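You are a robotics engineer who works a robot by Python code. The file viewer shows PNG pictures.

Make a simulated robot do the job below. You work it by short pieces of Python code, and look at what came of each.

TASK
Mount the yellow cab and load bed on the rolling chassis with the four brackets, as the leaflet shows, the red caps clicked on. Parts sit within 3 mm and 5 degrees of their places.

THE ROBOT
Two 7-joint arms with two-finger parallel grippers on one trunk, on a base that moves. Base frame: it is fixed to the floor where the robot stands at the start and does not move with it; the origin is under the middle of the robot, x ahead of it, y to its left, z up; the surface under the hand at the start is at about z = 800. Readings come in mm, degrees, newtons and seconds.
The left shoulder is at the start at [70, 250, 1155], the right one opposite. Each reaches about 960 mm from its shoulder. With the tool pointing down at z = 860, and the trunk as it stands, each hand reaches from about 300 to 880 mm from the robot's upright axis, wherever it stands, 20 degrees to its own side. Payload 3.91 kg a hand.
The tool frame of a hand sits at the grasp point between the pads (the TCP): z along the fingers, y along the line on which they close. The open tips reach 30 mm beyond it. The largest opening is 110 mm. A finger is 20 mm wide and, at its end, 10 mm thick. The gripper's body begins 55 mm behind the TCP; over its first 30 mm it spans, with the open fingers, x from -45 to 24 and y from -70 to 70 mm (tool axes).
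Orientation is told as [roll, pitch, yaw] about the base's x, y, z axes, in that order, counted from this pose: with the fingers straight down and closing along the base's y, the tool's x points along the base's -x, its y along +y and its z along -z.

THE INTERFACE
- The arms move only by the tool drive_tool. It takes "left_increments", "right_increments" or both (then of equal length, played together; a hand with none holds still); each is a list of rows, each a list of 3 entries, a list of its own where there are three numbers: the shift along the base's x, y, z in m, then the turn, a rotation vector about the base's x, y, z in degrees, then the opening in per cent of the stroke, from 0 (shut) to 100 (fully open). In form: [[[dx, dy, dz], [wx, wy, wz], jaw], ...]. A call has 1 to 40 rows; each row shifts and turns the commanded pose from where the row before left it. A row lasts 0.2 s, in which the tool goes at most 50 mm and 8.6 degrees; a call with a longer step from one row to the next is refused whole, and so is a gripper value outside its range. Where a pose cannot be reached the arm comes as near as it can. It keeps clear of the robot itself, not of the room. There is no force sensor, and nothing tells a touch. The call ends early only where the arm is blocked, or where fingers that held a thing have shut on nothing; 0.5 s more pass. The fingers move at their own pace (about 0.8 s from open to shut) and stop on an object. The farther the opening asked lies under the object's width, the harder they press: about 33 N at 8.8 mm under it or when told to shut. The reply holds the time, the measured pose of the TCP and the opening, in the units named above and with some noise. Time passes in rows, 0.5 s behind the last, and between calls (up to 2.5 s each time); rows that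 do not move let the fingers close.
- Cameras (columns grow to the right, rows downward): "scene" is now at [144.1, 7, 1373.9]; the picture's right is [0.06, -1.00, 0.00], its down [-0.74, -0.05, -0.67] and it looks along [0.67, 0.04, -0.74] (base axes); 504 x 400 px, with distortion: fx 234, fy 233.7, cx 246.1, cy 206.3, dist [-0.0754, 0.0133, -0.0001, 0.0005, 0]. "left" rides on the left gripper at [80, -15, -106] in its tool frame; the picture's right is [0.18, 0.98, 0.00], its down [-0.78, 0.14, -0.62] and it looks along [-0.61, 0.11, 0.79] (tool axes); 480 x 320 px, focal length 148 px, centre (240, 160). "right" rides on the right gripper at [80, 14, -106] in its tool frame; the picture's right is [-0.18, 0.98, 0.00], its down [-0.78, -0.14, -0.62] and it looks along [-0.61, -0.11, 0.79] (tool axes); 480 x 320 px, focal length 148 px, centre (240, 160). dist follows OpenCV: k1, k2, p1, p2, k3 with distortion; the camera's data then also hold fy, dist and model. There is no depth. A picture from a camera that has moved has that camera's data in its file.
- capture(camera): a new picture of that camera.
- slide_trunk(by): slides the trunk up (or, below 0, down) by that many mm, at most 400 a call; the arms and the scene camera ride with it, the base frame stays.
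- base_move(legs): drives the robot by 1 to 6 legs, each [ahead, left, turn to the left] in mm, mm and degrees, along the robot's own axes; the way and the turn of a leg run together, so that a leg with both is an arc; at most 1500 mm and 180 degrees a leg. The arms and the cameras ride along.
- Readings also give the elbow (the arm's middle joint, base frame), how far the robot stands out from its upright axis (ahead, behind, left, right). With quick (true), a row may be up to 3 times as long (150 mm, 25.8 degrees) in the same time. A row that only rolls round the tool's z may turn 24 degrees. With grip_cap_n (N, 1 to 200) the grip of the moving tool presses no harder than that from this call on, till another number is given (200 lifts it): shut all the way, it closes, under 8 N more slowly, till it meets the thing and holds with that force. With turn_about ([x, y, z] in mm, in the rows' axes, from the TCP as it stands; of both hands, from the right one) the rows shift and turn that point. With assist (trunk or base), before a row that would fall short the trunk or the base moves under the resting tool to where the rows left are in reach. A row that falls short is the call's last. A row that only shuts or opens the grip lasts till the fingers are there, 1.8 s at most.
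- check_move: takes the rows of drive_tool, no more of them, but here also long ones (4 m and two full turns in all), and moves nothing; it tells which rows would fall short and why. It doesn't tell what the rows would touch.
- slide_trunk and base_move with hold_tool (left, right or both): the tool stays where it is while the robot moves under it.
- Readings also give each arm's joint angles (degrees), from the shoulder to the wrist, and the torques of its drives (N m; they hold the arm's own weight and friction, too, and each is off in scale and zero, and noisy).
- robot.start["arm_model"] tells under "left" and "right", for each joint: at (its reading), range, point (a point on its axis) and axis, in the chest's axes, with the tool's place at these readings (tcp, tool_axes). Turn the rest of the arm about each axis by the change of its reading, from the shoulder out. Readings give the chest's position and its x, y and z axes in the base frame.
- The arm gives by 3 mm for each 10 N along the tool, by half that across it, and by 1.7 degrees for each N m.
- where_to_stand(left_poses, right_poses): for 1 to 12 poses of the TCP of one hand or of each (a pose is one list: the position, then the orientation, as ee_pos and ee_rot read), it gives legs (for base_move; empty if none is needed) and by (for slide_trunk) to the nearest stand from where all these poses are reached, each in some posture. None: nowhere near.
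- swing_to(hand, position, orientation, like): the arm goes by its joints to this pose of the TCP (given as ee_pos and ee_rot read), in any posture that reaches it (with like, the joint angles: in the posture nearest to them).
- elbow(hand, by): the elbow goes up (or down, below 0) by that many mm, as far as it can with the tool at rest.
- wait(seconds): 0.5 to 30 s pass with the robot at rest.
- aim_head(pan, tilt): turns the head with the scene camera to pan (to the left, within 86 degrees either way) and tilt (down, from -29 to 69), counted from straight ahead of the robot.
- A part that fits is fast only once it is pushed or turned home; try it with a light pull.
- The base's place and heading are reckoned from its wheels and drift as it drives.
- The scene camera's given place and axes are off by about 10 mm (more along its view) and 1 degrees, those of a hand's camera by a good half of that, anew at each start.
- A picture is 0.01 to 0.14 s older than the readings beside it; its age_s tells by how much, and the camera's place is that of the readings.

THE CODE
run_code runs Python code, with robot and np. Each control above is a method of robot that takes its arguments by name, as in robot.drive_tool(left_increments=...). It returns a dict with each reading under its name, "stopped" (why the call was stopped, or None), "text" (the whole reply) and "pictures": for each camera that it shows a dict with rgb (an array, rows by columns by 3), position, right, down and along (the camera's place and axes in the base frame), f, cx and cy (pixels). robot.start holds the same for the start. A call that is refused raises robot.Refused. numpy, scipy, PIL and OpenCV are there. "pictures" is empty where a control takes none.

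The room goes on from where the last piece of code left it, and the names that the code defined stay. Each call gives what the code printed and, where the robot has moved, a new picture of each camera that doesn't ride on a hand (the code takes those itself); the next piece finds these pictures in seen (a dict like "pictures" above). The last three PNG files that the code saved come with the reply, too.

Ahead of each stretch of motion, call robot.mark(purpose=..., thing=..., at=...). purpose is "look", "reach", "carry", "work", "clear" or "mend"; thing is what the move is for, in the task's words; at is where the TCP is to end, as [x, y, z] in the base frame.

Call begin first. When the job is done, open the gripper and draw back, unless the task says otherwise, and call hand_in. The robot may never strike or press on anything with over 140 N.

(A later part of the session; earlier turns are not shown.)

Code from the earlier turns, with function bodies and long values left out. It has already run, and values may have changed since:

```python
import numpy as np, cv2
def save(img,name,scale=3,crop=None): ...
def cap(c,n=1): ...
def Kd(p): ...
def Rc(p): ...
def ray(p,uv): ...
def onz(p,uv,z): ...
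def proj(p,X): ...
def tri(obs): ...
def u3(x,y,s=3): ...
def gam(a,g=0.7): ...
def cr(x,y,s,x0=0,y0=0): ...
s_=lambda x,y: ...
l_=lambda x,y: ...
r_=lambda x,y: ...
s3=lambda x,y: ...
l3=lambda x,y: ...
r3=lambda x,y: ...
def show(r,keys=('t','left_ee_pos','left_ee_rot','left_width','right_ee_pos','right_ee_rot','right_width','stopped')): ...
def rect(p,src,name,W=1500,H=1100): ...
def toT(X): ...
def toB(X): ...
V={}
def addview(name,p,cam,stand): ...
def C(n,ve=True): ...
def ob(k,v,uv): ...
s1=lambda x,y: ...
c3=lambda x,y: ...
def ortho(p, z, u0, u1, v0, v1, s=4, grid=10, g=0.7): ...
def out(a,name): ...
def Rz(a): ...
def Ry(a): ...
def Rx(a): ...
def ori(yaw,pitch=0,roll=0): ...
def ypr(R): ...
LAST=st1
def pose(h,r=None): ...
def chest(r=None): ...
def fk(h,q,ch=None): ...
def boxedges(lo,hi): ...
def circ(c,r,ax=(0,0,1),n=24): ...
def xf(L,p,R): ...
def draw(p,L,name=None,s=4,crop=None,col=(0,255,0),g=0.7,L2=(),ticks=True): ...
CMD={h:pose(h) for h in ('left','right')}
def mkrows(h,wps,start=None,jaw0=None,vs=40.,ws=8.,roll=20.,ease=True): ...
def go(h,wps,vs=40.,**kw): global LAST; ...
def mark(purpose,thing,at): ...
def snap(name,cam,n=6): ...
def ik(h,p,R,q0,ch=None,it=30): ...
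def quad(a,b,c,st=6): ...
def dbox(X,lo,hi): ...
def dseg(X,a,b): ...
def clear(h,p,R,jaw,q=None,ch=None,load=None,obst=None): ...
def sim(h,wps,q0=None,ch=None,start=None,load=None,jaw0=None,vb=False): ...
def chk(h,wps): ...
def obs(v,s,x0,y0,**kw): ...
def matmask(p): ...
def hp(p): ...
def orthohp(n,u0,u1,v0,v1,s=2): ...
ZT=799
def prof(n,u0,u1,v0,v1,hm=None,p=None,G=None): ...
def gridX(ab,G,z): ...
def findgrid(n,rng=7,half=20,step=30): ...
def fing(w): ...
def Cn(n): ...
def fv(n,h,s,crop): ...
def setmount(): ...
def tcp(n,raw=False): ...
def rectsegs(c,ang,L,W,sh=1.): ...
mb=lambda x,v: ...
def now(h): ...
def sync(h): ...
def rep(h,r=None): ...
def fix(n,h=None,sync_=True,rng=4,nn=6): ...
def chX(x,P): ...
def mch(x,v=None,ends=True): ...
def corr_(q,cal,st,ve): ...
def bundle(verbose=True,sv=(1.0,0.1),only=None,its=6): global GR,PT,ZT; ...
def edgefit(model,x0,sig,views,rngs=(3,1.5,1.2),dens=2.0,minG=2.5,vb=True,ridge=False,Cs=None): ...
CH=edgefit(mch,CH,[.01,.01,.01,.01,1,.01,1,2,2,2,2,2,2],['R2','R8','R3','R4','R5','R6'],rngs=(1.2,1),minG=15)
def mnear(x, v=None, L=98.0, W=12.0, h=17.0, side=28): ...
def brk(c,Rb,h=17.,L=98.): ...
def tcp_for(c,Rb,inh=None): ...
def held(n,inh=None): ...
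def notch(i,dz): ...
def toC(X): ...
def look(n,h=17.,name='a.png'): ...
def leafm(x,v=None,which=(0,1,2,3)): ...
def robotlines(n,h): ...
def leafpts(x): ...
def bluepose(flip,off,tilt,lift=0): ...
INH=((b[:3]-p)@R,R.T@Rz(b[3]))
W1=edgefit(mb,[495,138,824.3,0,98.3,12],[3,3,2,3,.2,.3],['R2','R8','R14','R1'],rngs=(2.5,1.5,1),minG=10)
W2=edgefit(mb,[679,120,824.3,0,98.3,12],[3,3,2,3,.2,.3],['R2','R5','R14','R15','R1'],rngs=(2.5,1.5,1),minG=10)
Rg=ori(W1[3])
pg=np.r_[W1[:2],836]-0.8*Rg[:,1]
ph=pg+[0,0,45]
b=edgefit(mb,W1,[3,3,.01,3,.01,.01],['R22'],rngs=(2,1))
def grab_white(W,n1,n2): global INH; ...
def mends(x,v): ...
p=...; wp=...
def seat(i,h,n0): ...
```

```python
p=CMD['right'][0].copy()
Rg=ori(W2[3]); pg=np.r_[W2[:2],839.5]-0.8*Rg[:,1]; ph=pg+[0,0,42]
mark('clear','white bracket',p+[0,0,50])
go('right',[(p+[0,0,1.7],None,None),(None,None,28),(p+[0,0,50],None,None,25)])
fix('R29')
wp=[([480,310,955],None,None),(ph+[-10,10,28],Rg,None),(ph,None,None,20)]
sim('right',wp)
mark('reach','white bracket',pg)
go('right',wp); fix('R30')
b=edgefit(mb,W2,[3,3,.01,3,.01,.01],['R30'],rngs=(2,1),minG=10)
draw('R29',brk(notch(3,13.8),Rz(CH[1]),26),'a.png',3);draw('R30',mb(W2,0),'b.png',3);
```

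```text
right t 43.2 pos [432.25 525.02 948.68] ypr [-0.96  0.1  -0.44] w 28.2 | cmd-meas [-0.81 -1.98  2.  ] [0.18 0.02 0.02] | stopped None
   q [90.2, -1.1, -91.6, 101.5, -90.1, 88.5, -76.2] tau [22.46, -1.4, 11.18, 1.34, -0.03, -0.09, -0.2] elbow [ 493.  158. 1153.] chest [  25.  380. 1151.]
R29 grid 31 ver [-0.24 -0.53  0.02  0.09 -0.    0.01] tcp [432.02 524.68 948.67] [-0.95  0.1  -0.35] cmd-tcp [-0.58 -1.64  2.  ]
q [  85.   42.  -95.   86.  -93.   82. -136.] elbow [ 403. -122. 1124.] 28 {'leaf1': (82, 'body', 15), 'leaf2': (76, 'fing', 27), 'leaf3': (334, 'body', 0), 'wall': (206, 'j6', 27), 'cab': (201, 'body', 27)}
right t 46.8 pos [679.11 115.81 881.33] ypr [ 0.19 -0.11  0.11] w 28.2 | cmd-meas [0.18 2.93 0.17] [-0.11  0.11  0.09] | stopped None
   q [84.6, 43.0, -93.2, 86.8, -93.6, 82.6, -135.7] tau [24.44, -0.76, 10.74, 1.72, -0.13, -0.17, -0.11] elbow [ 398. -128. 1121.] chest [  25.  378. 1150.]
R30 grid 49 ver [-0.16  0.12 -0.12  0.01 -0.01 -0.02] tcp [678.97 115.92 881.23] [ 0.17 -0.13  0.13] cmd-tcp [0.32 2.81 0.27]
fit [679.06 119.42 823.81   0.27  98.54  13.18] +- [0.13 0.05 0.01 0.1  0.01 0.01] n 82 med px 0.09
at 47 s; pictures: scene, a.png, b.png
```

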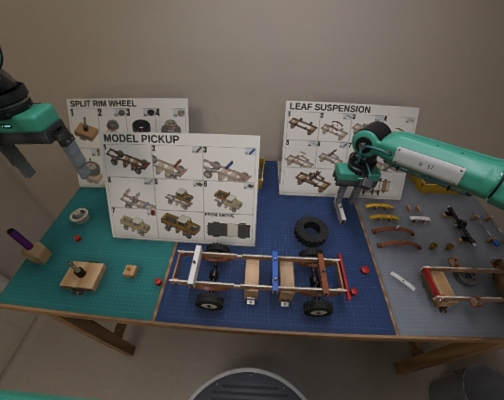

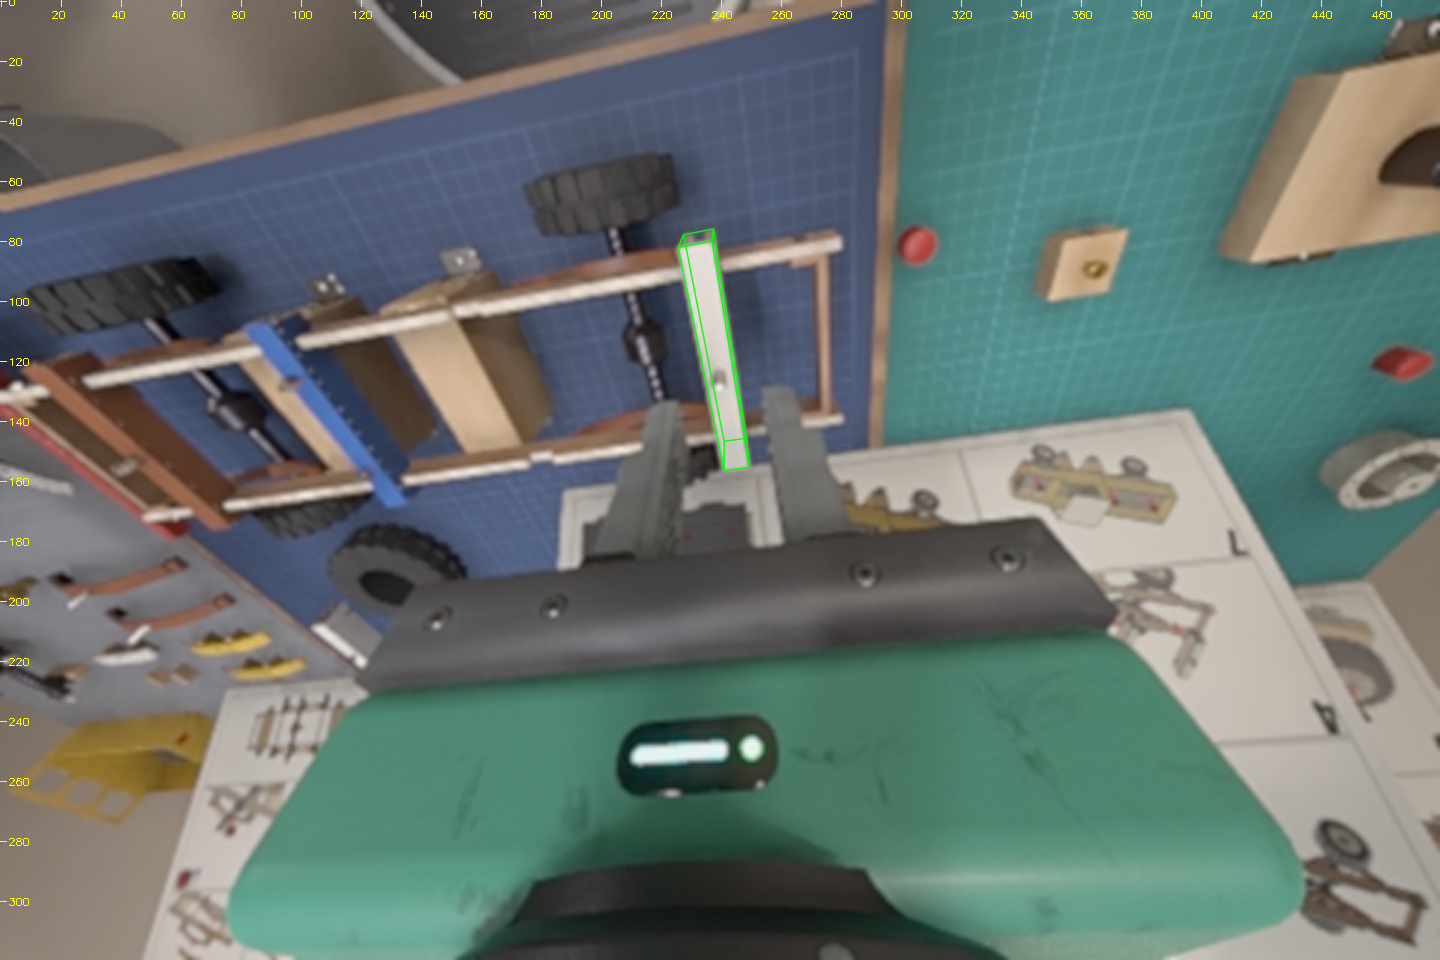

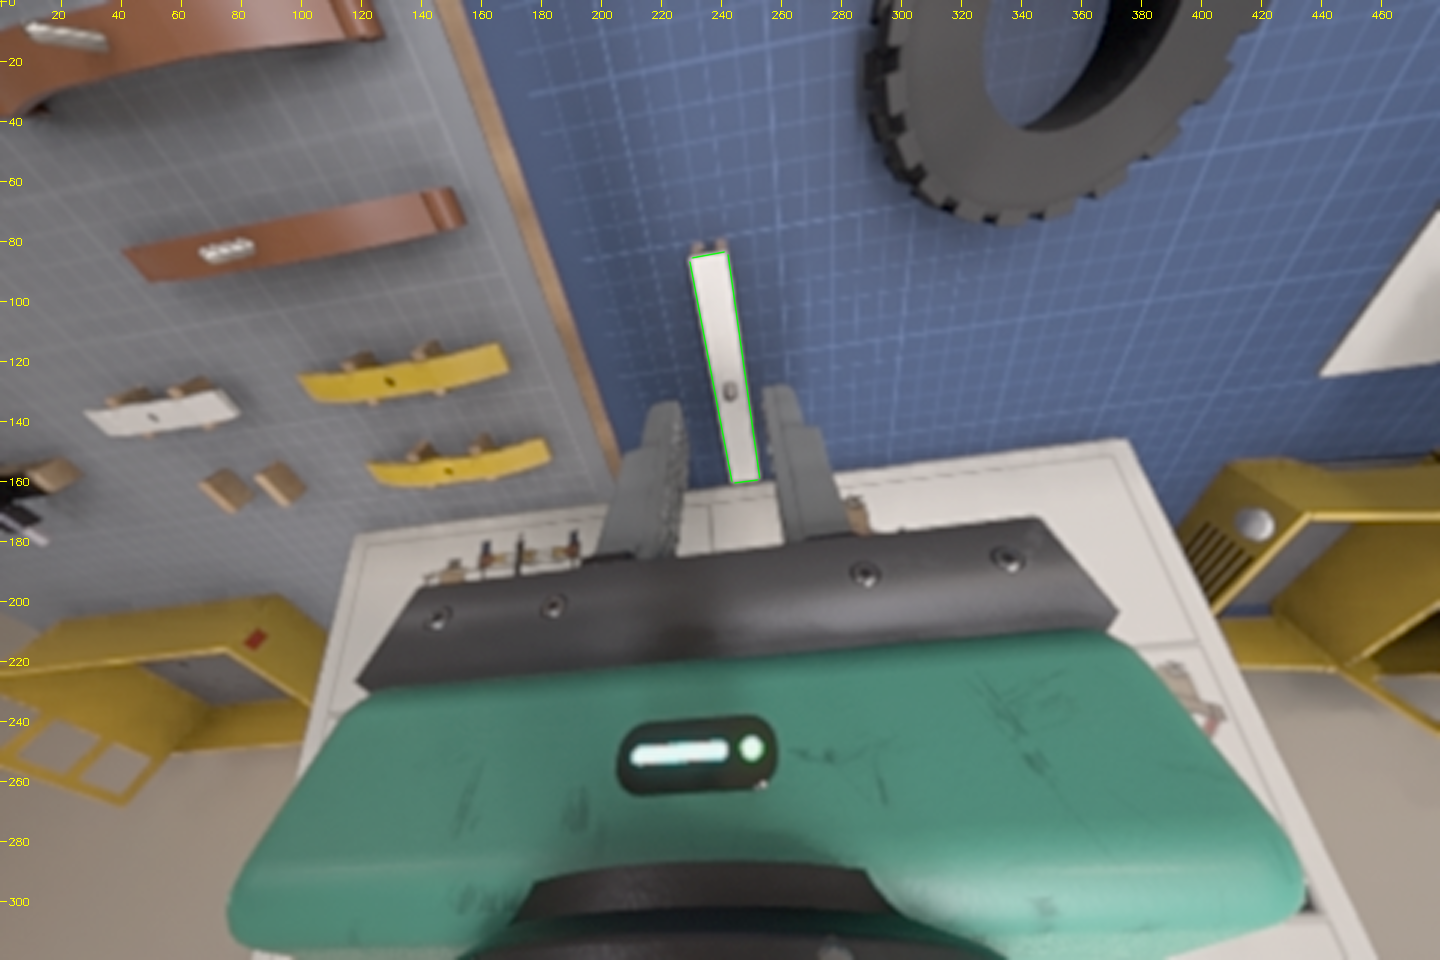

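```python
if grab_white(np.r_[b[:2],W2[2:]],'R31','R32'):
    p,R=CMD['right']; pt,Rt=tcp_for(notch(2,26+25),Rz(CH[1]))
    wp=[(p+[0,0,30],None,None,16),(p+[-35,20,85],None,None),([480,310,958],Rt,None),(pt+[8,-20,15],Rt,None),(pt,Rt,None,14)]
    sim('right',wp)
    mark('carry','white bracket',pt-[0,0,37])
    go('right',wp); look('R33',26,'c.png')
    c,Rb=held('R33'); bb=edgefit(lambda x,v:mnear(x,L=98.7,W=12.7,side=36),np.r_[c,CH[1]],[2,2,.01,.3],['R33'],rngs=(1.5,1),dens=1,minG=10); print(bb[:3]-c)
    if np.linalg.norm(bb[:3]-c)<.8 and LAST['right_width']>9: seat(2,26,34)
```

```text
right t 47.9 pos [679.26 121.78 839.88] ypr [0.58 0.07 0.13] w 28.2 | cmd-meas [-0.19 -3.16 -0.38] [-0.13 -0.07 -0.3 ] | stopped None
   q [82.2, 41.5, -95.5, 84.9, -95.0, 78.7, -136.1] tau [24.91, -0.89, 11.14, 1.03, -0.05, -0.09, -0.21] elbow [ 404. -121. 1106.] chest [  26.  378. 1150.]
R31 grid 41 ver [ 1.08 -0.82  0.15 -0.06 -0.12 -0.09] tcp [680.55 120.72 840.2 ] [ 0.5  -0.05  0.07] cmd-tcp [-1.48 -2.1  -0.7 ]
fit [679.09 119.56 823.82   0.53  98.54  13.02] +- [0.1  0.04 0.01 0.08 0.01 0.08] n 91 med px 0.12
[190 182 177]
right t 48.4 pos [679.68 121.1  841.48] ypr [0.62 0.08 0.05] w 11.1 | cmd-meas [ 0.86 -0.38 -1.28] [ 0.02 -0.13 -0.12] | stopped None
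   q [82.3, 41.5, -95.5, 84.9, -94.9, 78.8, -136.2] tau [24.19, -0.39, 10.85, 1.14, -0.15, -0.16, -0.08] elbow [ 404. -123. 1105.] chest [  26.  378. 1150.]
R32 grid 44 ver [ 0.87 -0.72 -0.14 -0.02 -0.05 -0.02] tcp [680.64 120.31 841.41] [0.6  0.03 0.02] cmd-tcp [-0.1   0.42 -1.21]
fit [679.11 121.07 823.82   0.81] +- [0.07 0.1  0.01 0.17] n 89 med px 0.10
in hand [ 1.52  0.77 17.6 ] 0.20984190387013402
q [ 90.  13. -93. 115. -92.  88. -77.] elbow [ 487.   57. 1146.] 26 {'leaf1': (87, 'body', 13), 'leaf2': (63, 'fing', 0), 'leaf3': (355, 'body', 25), 'wall': (205, 'j6', 0), 'cab': (189, 'body', 0)}
right t 52.0 pos [427.53 421.06 937.15] ypr [-0.99 -0.   -0.18] w 11.0 | cmd-meas [1.99 1.83 2.34] [0.21 0.02 0.18] | stopped None
   q [89.4, 13.7, -92.7, 116.1, -92.0, 87.7, -76.2] tau [21.41, -1.32, 10.6, 1.33, -0.07, -0.18, -0.21] elbow [ 484.   55. 1145.] chest [  25.  380. 1150.]
R33 grid 33 ver [ 0.3   0.31  0.68  0.06 -0.03 -0.05] tcp [427.87 421.41 937.85] [-1.04 -0.03 -0.13] cmd-tcp [1.65 1.49 1.63]
held at [ -1.61 422.16  49.36] [-0.15 -0.06 -0.23]
fit [426.42 422.69 920.25  -0.62] +- [0.07 0.1  0.01 0.18] n 91 med px 0.16
[0.04 0.52 0.  ]
right t 52.9 pos [429.38 425.23 918.58] ypr [-0.56  0.18  0.28] w 11.0 | cmd-meas [ 0.13 -2.33 -0.8 ] [-0.25 -0.15 -0.24] | stopped None
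   q [87.7, 13.5, -94.2, 115.6, -94.2, 86.3, -76.9] tau [21.65, -1.74, 10.44, 1.76, -0.16, -0.16, -0.2] elbow [ 489.   57. 1136.] chest [  25.  380. 1150.]
R34 grid 32 ver [-0.69 -1.53  0.51  0.05 -0.05  0.02] tcp [428.8  423.81 919.16] [-0.55  0.12  0.32] cmd-tcp [ 0.72 -0.91 -1.38]
held at [ -0.76 424.69  30.68] [0.3  0.1  0.26]
right t 53.8 pos [430.16 424.56 911.15] ypr [-1.    0.22 -0.19] w 11.0 | cmd-meas [-0.64 -1.66 -0.66] [ 0.21 -0.19  0.19] | stopped None
   q [87.2, 13.3, -94.9, 115.1, -94.8, 86.2, -76.7] tau [21.28, -1.77, 10.39, 1.27, -0.38, -0.35, -0.16] elbow [ 486.   60. 1129.] chest [  25.  379. 1150.]
R35 grid 31 ver [-0.18 -1.73 -0.13 -0.05 -0.03  0.02] tcp [430.03 422.75 911.06] [-0.98  0.19 -0.24] cmd-tcp [-0.52  0.14 -0.58]
held at [  0.47 423.48  22.58] [-0.27  0.16 -0.18]
right t 55.0 pos [427.55 423.62 902.69] ypr [-1.01  0.12 -0.23] w 11.0 | cmd-meas [ 2.1  -0.87 -2.21] [-0.01  0.07  0.02] | stopped None
   q [86.5, 13.3, -95.7, 115.1, -95.9, 85.7, -76.5] tau [18.37, -2.2, 7.71, 1.71, -0.08, -0.39, -0.2] elbow [ 486.   59. 1124.] chest [  25.  380. 1151.]
R36 grid 29 ver [ 1.4  -0.97 -0.49  0.   -0.05 -0.01] tcp [429.05 422.64 902.28] [-1.02  0.07 -0.23] cmd-tcp [ 0.6   0.11 -1.79]
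held at [ -0.47 423.37  13.79] [-0.26  0.04 -0.21]
at 55 s; pictures: scene, c.png, a.png, b.png
```

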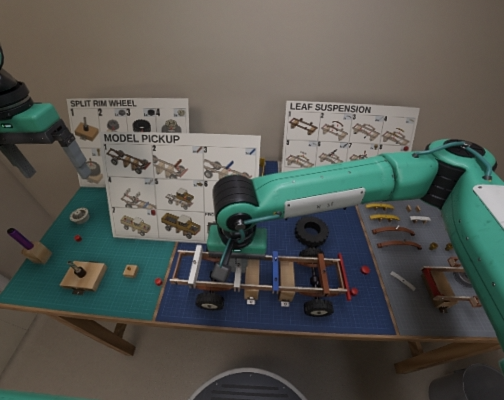

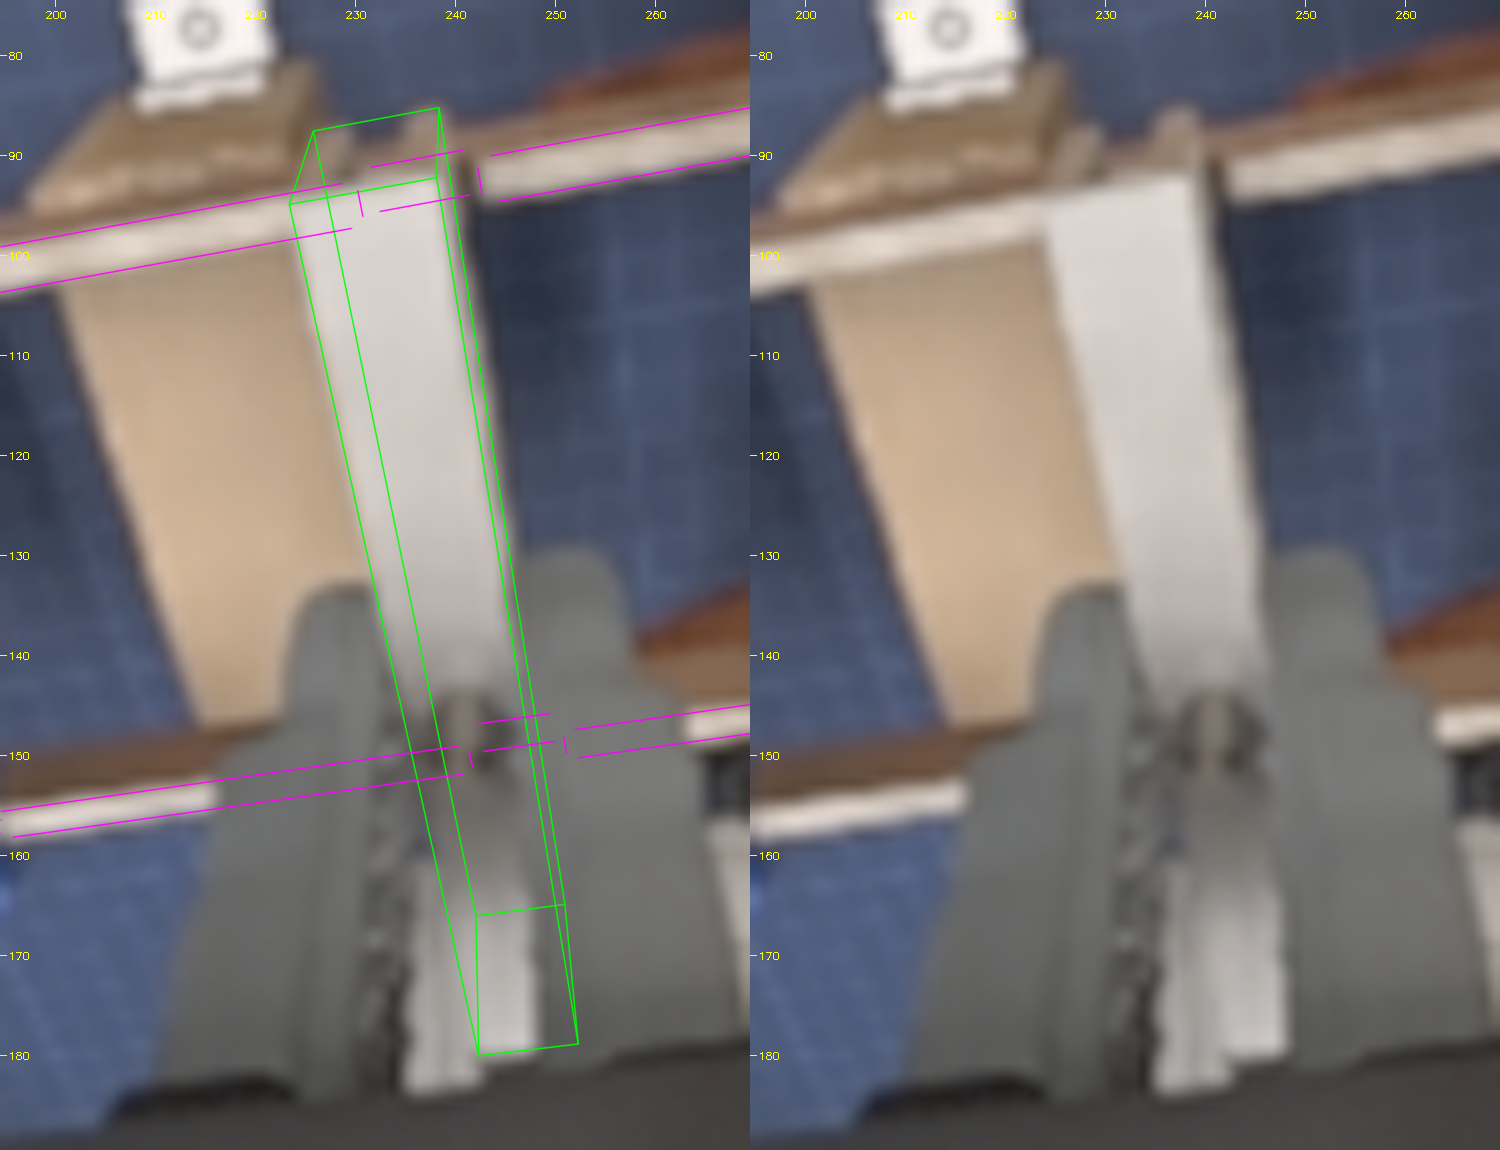

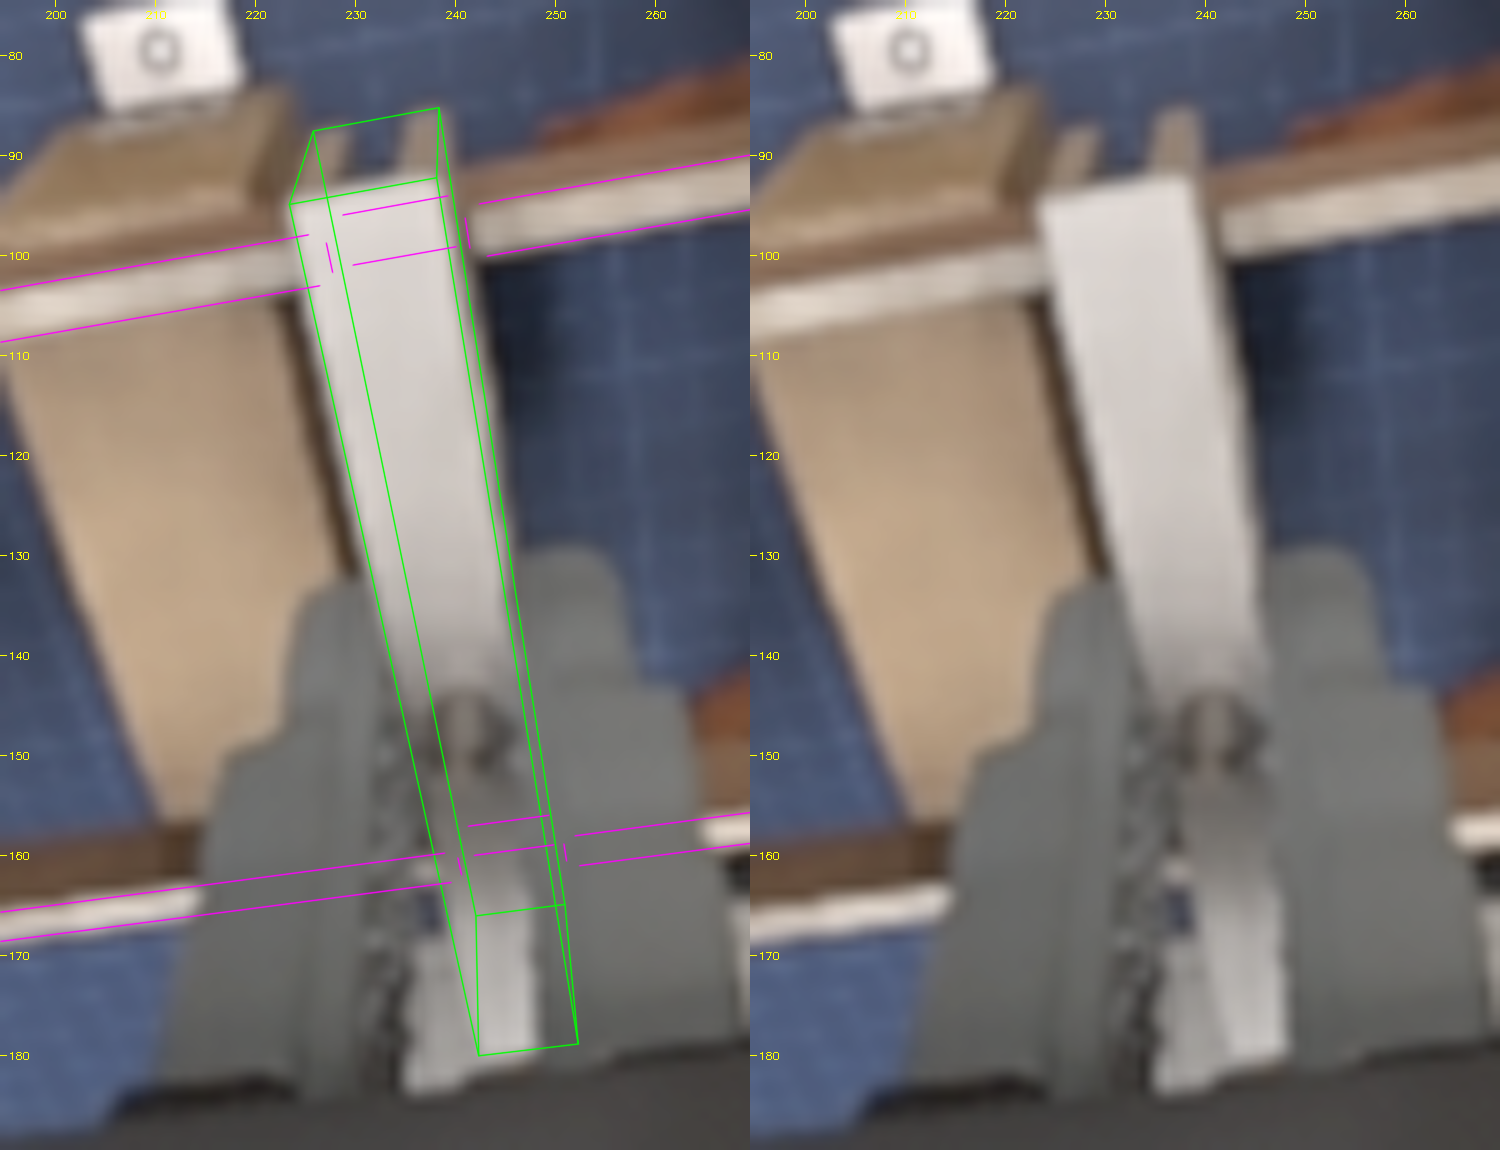

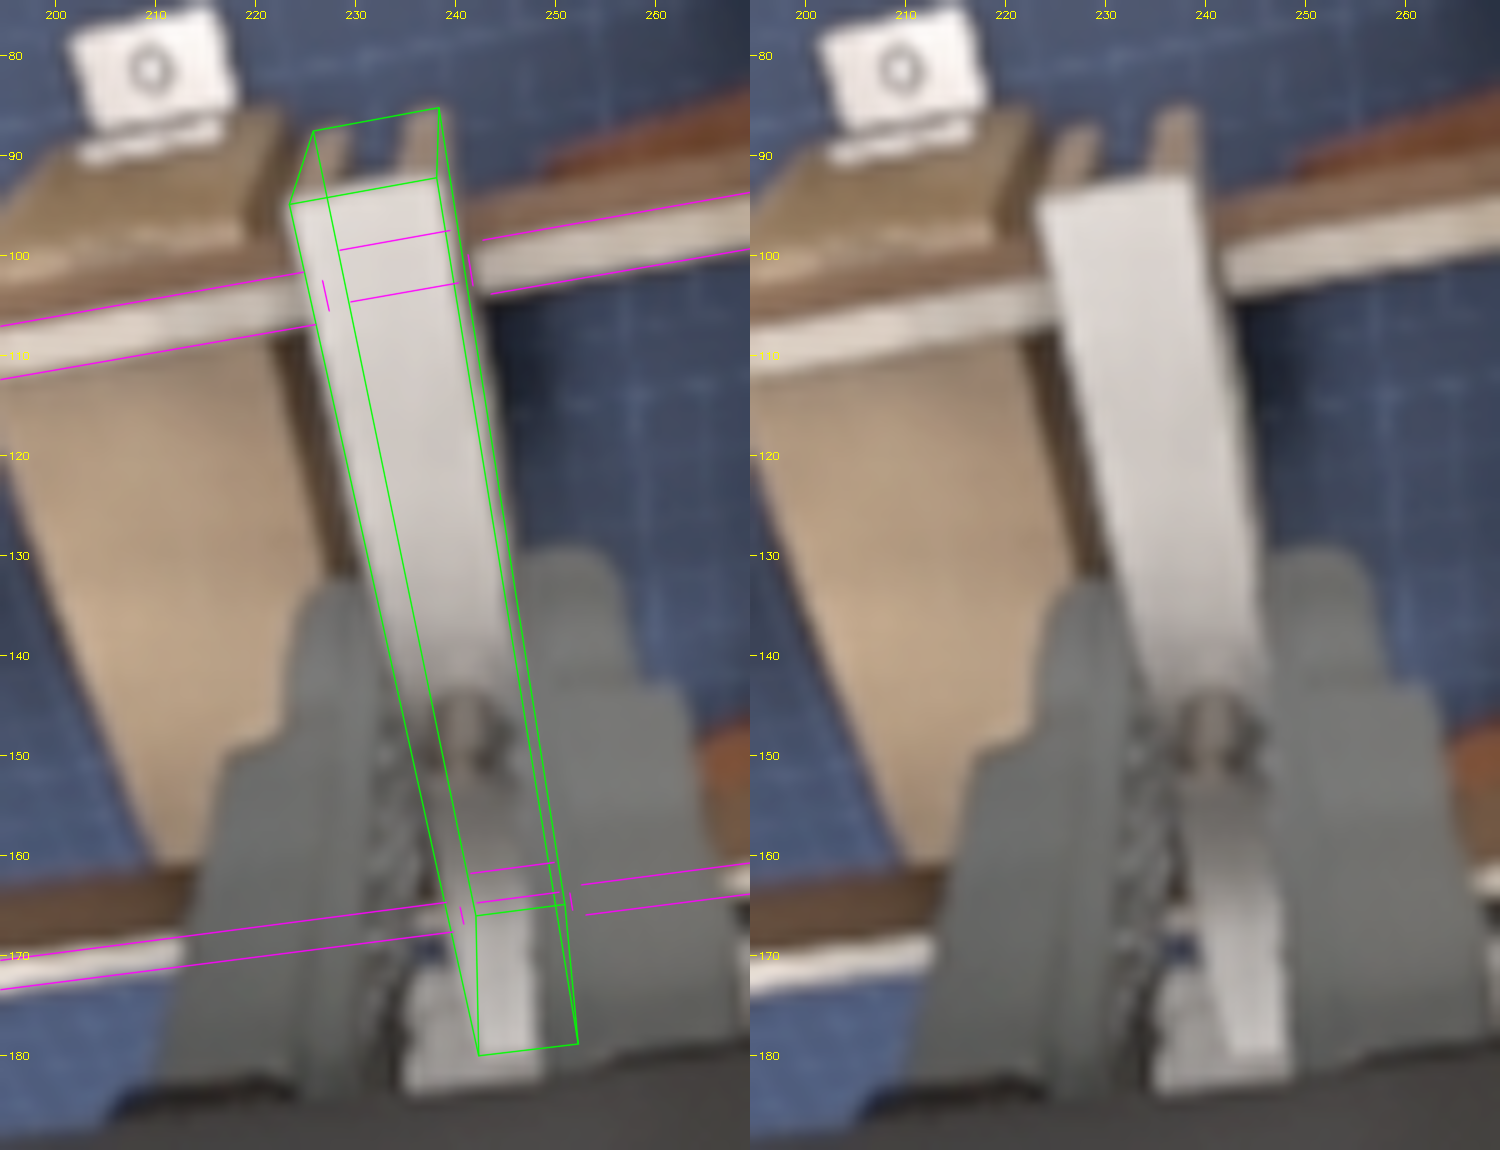

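```python
p=CMD['right'][0].copy()
mark('clear','white bracket',p+[0,0,50])
go('right',[(p+[0,0,1.8],None,None),(None,None,28),(p+[0,0,50],None,None,25)])
fix('R37')
out(np.hstack([draw('R2',[],None,6,(350,0,480,130)),draw('R14',[],None,6,(350,110,480,240))]),'a.png')
out(np.hstack([draw('R14',[],None,6,(350,120,480,300)),draw('R30',[],None,6,(380,110,480,290))]),'b.png')
out(np.vstack([np.hstack([draw('R22',[],None,7,(375,205,480,300)),draw('R23',[],None,7,(375,225,480,320))]),np.hstack([draw('S0',[],None,14,(205,115,260,175)),draw('R1',[],None,14,(270,140,320,200))])]),'c.png')
```

```text
right t 56.4 pos [426.13 424.82 948.02] ypr [-0.92  0.12 -0.34] w 28.1 | cmd-meas [ 2.93 -2.17  4.26] [ 0.1  -0.05 -0.1 ] | stopped None
   q [90.0, 13.3, -91.8, 115.9, -90.8, 88.6, -76.1] tau [21.44, -1.29, 10.8, 1.02, 0.0, -0.03, -0.2] elbow [ 487.   59. 1146.] chest [  25.  380. 1150.]
R37 grid 30 ver [ 0.79 -1.21 -0.53  0.06 -0.04 -0.06] tcp [426.98 423.63 947.53] [-0.98  0.08 -0.28] cmd-tcp [ 2.08 -0.98  4.74]
at 56 s; pictures: scene, a.png, b.png, c.png
```

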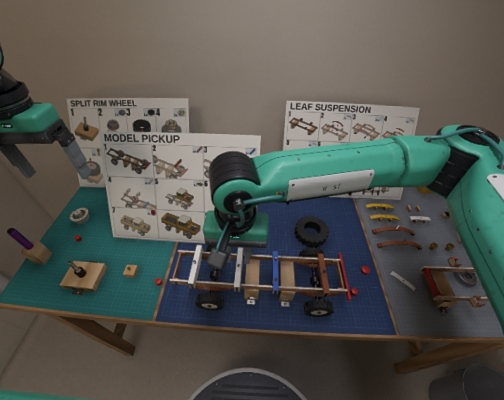

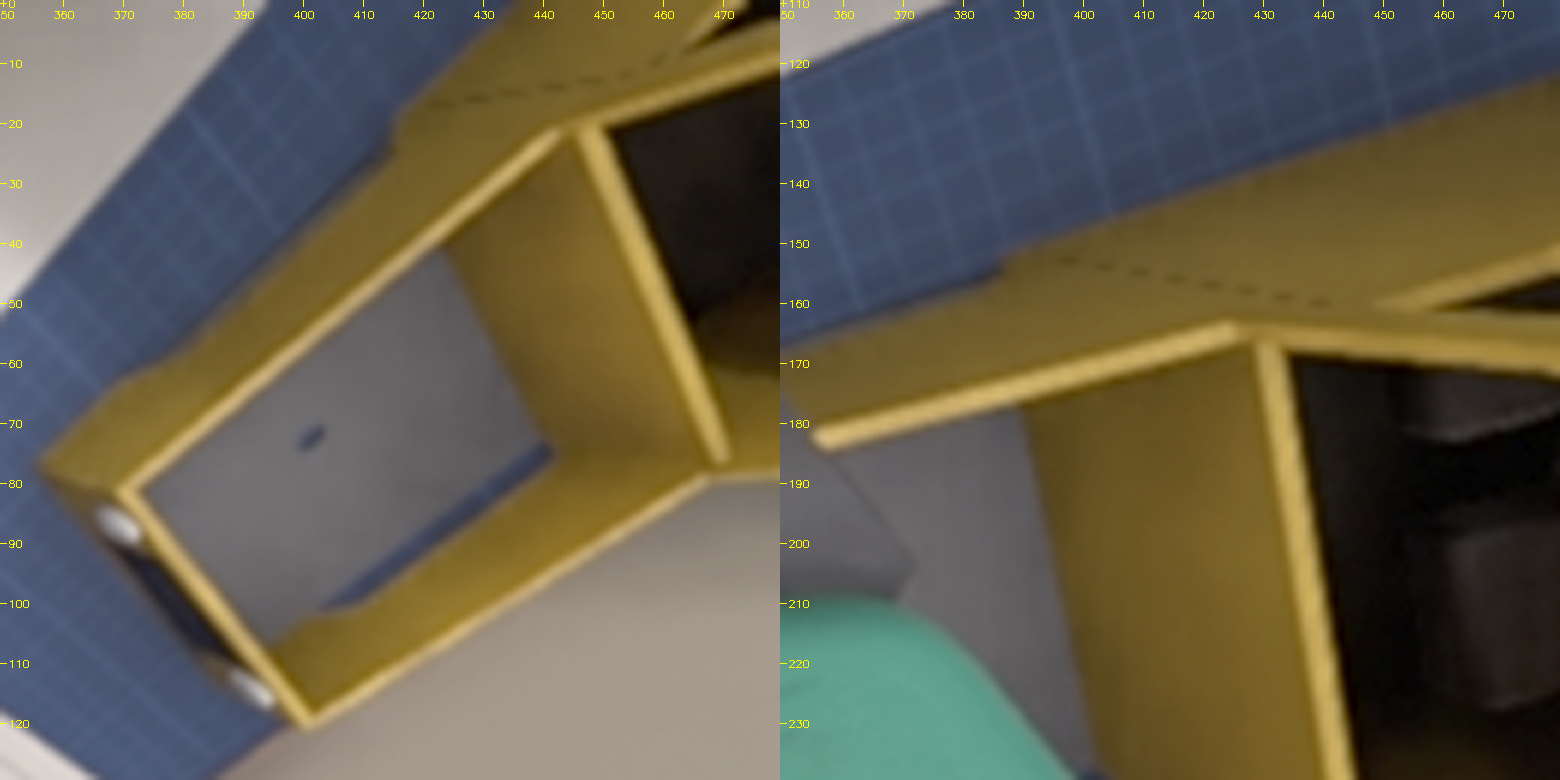

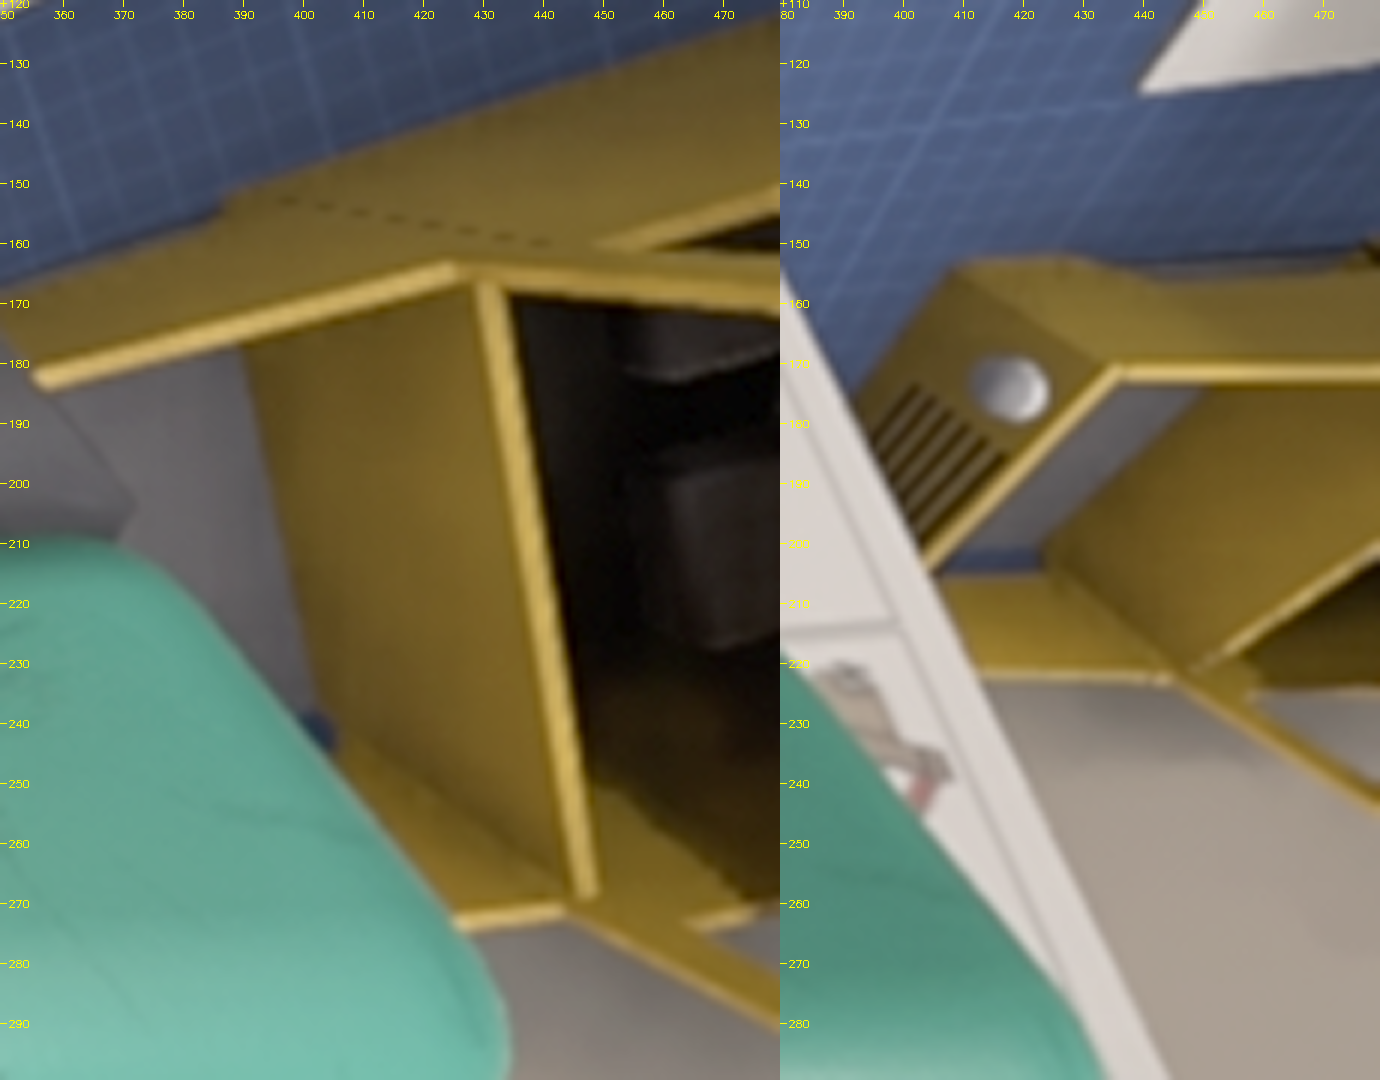

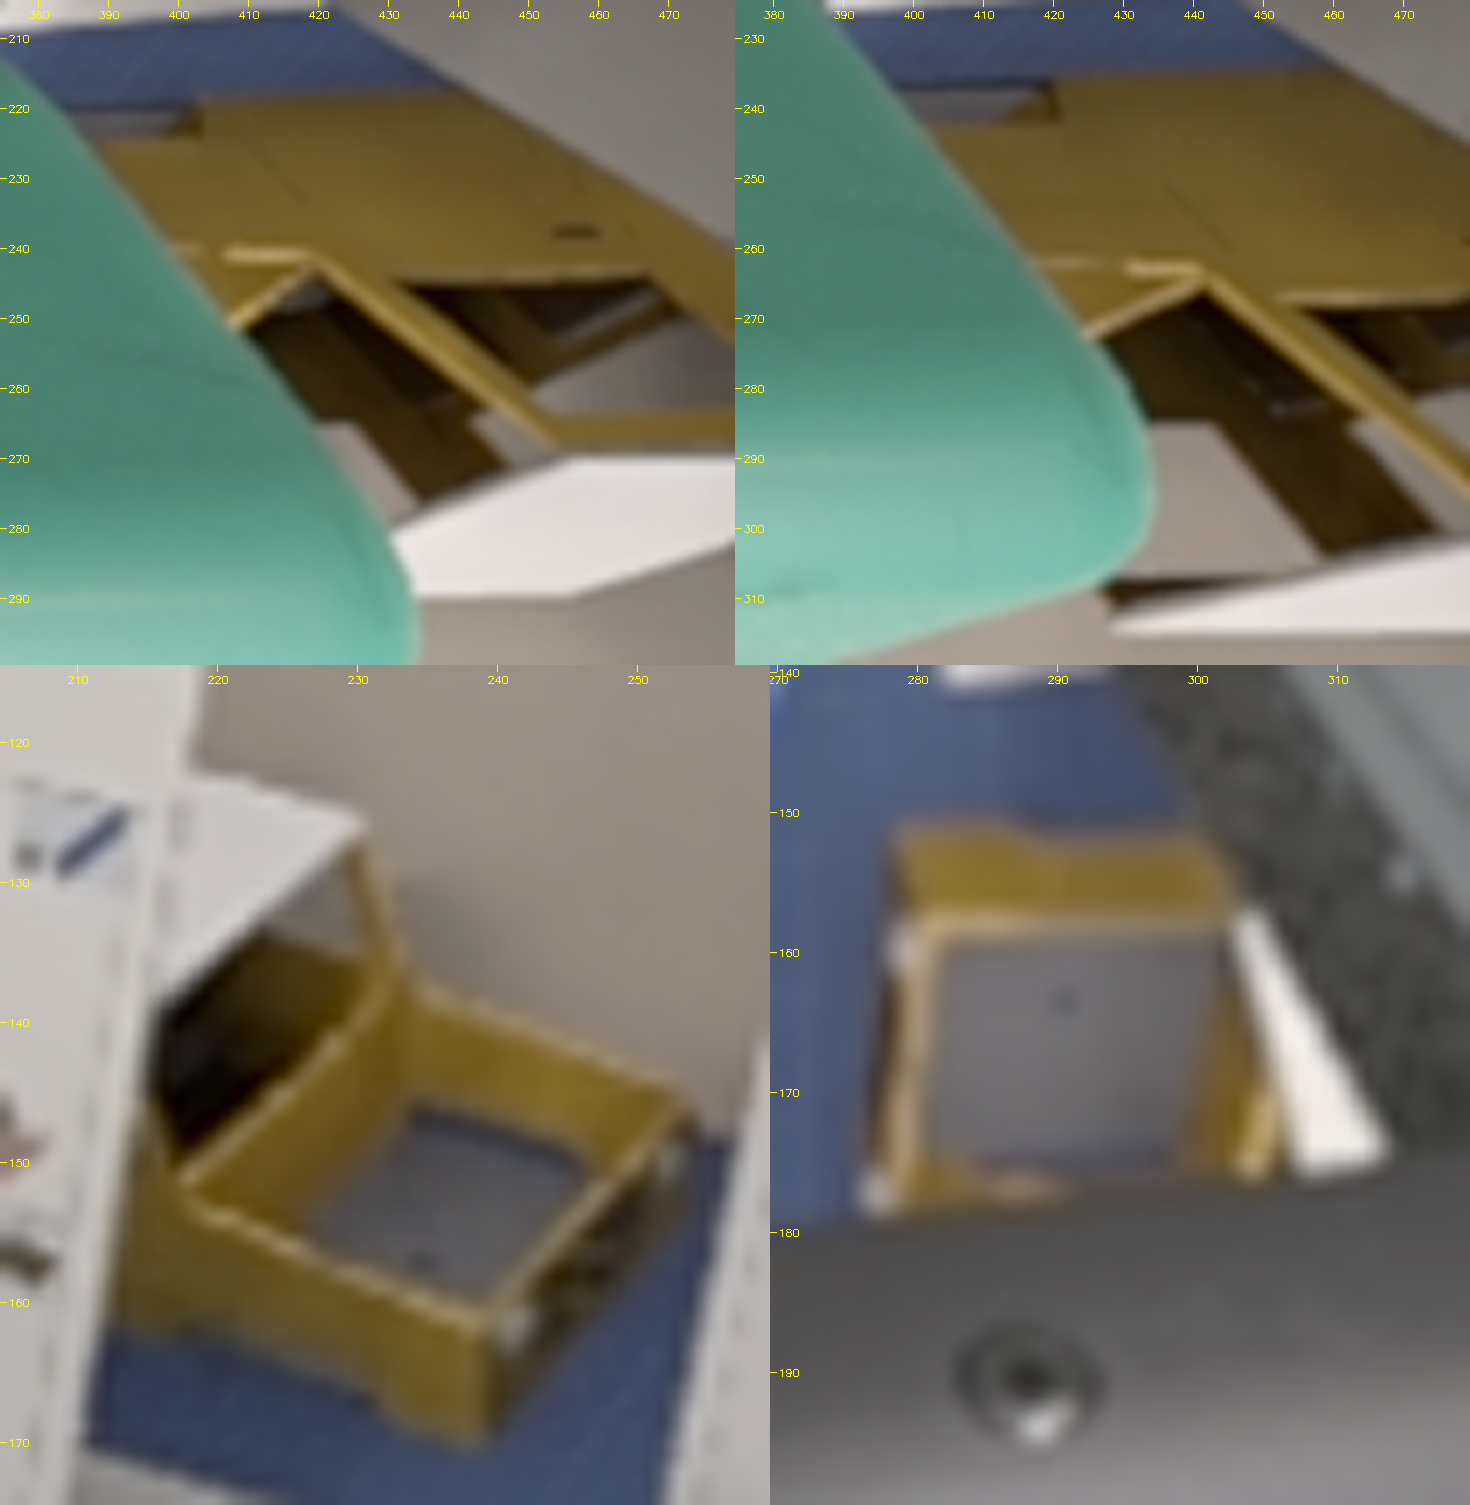

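```python
F=dict(R2=lambda x,y:cr(x,y,6,350,0),R14=lambda x,y:cr(x,y,6,350,120),R30=lambda x,y:cr(x-780,y,6,380,110),S0=lambda x,y:cr(x,y-665,14,205,115),R22=lambda x,y:cr(x,y,7,375,205),R23=lambda x,y:cr(x-735,y,7,375,225),R1=lambda x,y:cr(x-770,y-665,14,270,140))
def T3(name,**kw):
    X,e=tri([(C(v),F[v](*uv)) for v,uv in kw.items()]); print(name,X,[round(float(np.linalg.norm(a)),1) for a in e]); return X
K={}
K['hfn']=T3('hfn',R2=(122,490),R30=(1118,371),S0=(490,1322))
K['hff']=T3('hff',R2=(309,724),S0=(682,1095))
K['fwn']=T3('fwn',R2=(588,125),R14=(488,283),S0=(183,1183),R22=(318,265))
K['fwf']=T3('fwf',R2=(722,462),R14=(588,897),R30=(1195,668),S0=(385,990))
K['hrn']=T3('hrn',R2=(562,130),R14=(457,270),R22=(312,256))
K['hrf']=T3('hrf',R2=(708,478),R14=(563,909),R30=(1172,679),S0=(412,985))
K['rff']=T3('rff',S0=(372,824),R23=(1110,631))
K['hole']=T3('hole',R2=(312,438),R1=(1064,1000),S0=(422,1262))
zr=K['rff'][2]
print('rfn',onz(C('R22'),F['R22'](562,457),zr),'rrf',onz(C('R22'),F['R22'](575,597),zr))
print('rnb',onz(C('R22'),F['R22'](455,90),ZT),onz(C('R23'),F['R23'](1335,70),ZT),'fnb',onz(C('R30'),F['R30'](958,262),ZT),onz(C('R2'),F['R2'](35,466),ZT))
print('strut',onz(C('R14'),c3(1105,312),807),onz(C('R15'),c3(1113,331),807),tri([(C('R14'),c3(1105,312)),(C('R22'),c3(1260,610))]),tri([(C('R14'),c3(907,430)),(C('R22'),c3(1116,629))]))
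print('wall',onz(C('R2'),c3(1135,408),ZT),onz(C('R2'),c3(1195,365),ZT))
out(np.vstack([np.hstack([draw('R4',[],None,3,(0,0,240,200)),draw('R3',[],None,3,(0,0,240,200))]),np.hstack([draw('R31',[],None,3,(240,100,480,320)),draw('R23',[],None,3,(240,100,480,320))])]),'a.png')
```

```text
hfn [776.29 369.17 841.26] [1.0, 0.5, 0.4]
hff [891.25 359.2  847.74] [0.3, 0.1]
fwn [788.83 466.84 849.88] [0.9, 1.2, 0.4, 0.7]
fwf [907.5  459.39 847.8 ] [1.3, 1.4, 0.7, 0.6]
hrn [785.77 465.01 847.68] [0.4, 0.4, 0.3]
hrf [910.46 454.6  848.14] [0.2, 1.1, 0.1, 0.3]
rff [910.22 465.11 899.74] [0.0, 0.1]
hole [839.24 418.21 806.56] [0.2, 0.1, 0.1]
rfn [777.24 471.5  899.74] rrf [931.52 574.23 899.74]
rnb [794.06 554.65 797.79] [794.83 553.62 797.79] fnb [776.69 372.37 797.79] [777.22 370.85 797.79]
strut [717.39 463.36 807.  ] [717.16 463.01 807.  ] (array([717.6 , 466.73, 803.55]), [array([ 0.8, -0.7]), array([-0.7,  0. ])]) (array([728.71, 382.83, 802.26]), [array([-0.1,  0.2]), array([ 0.1, -0. ])])
wall [945.95 318.87 797.79] [948.65 364.67 797.79]
at 56 s; pictures: a.png
```

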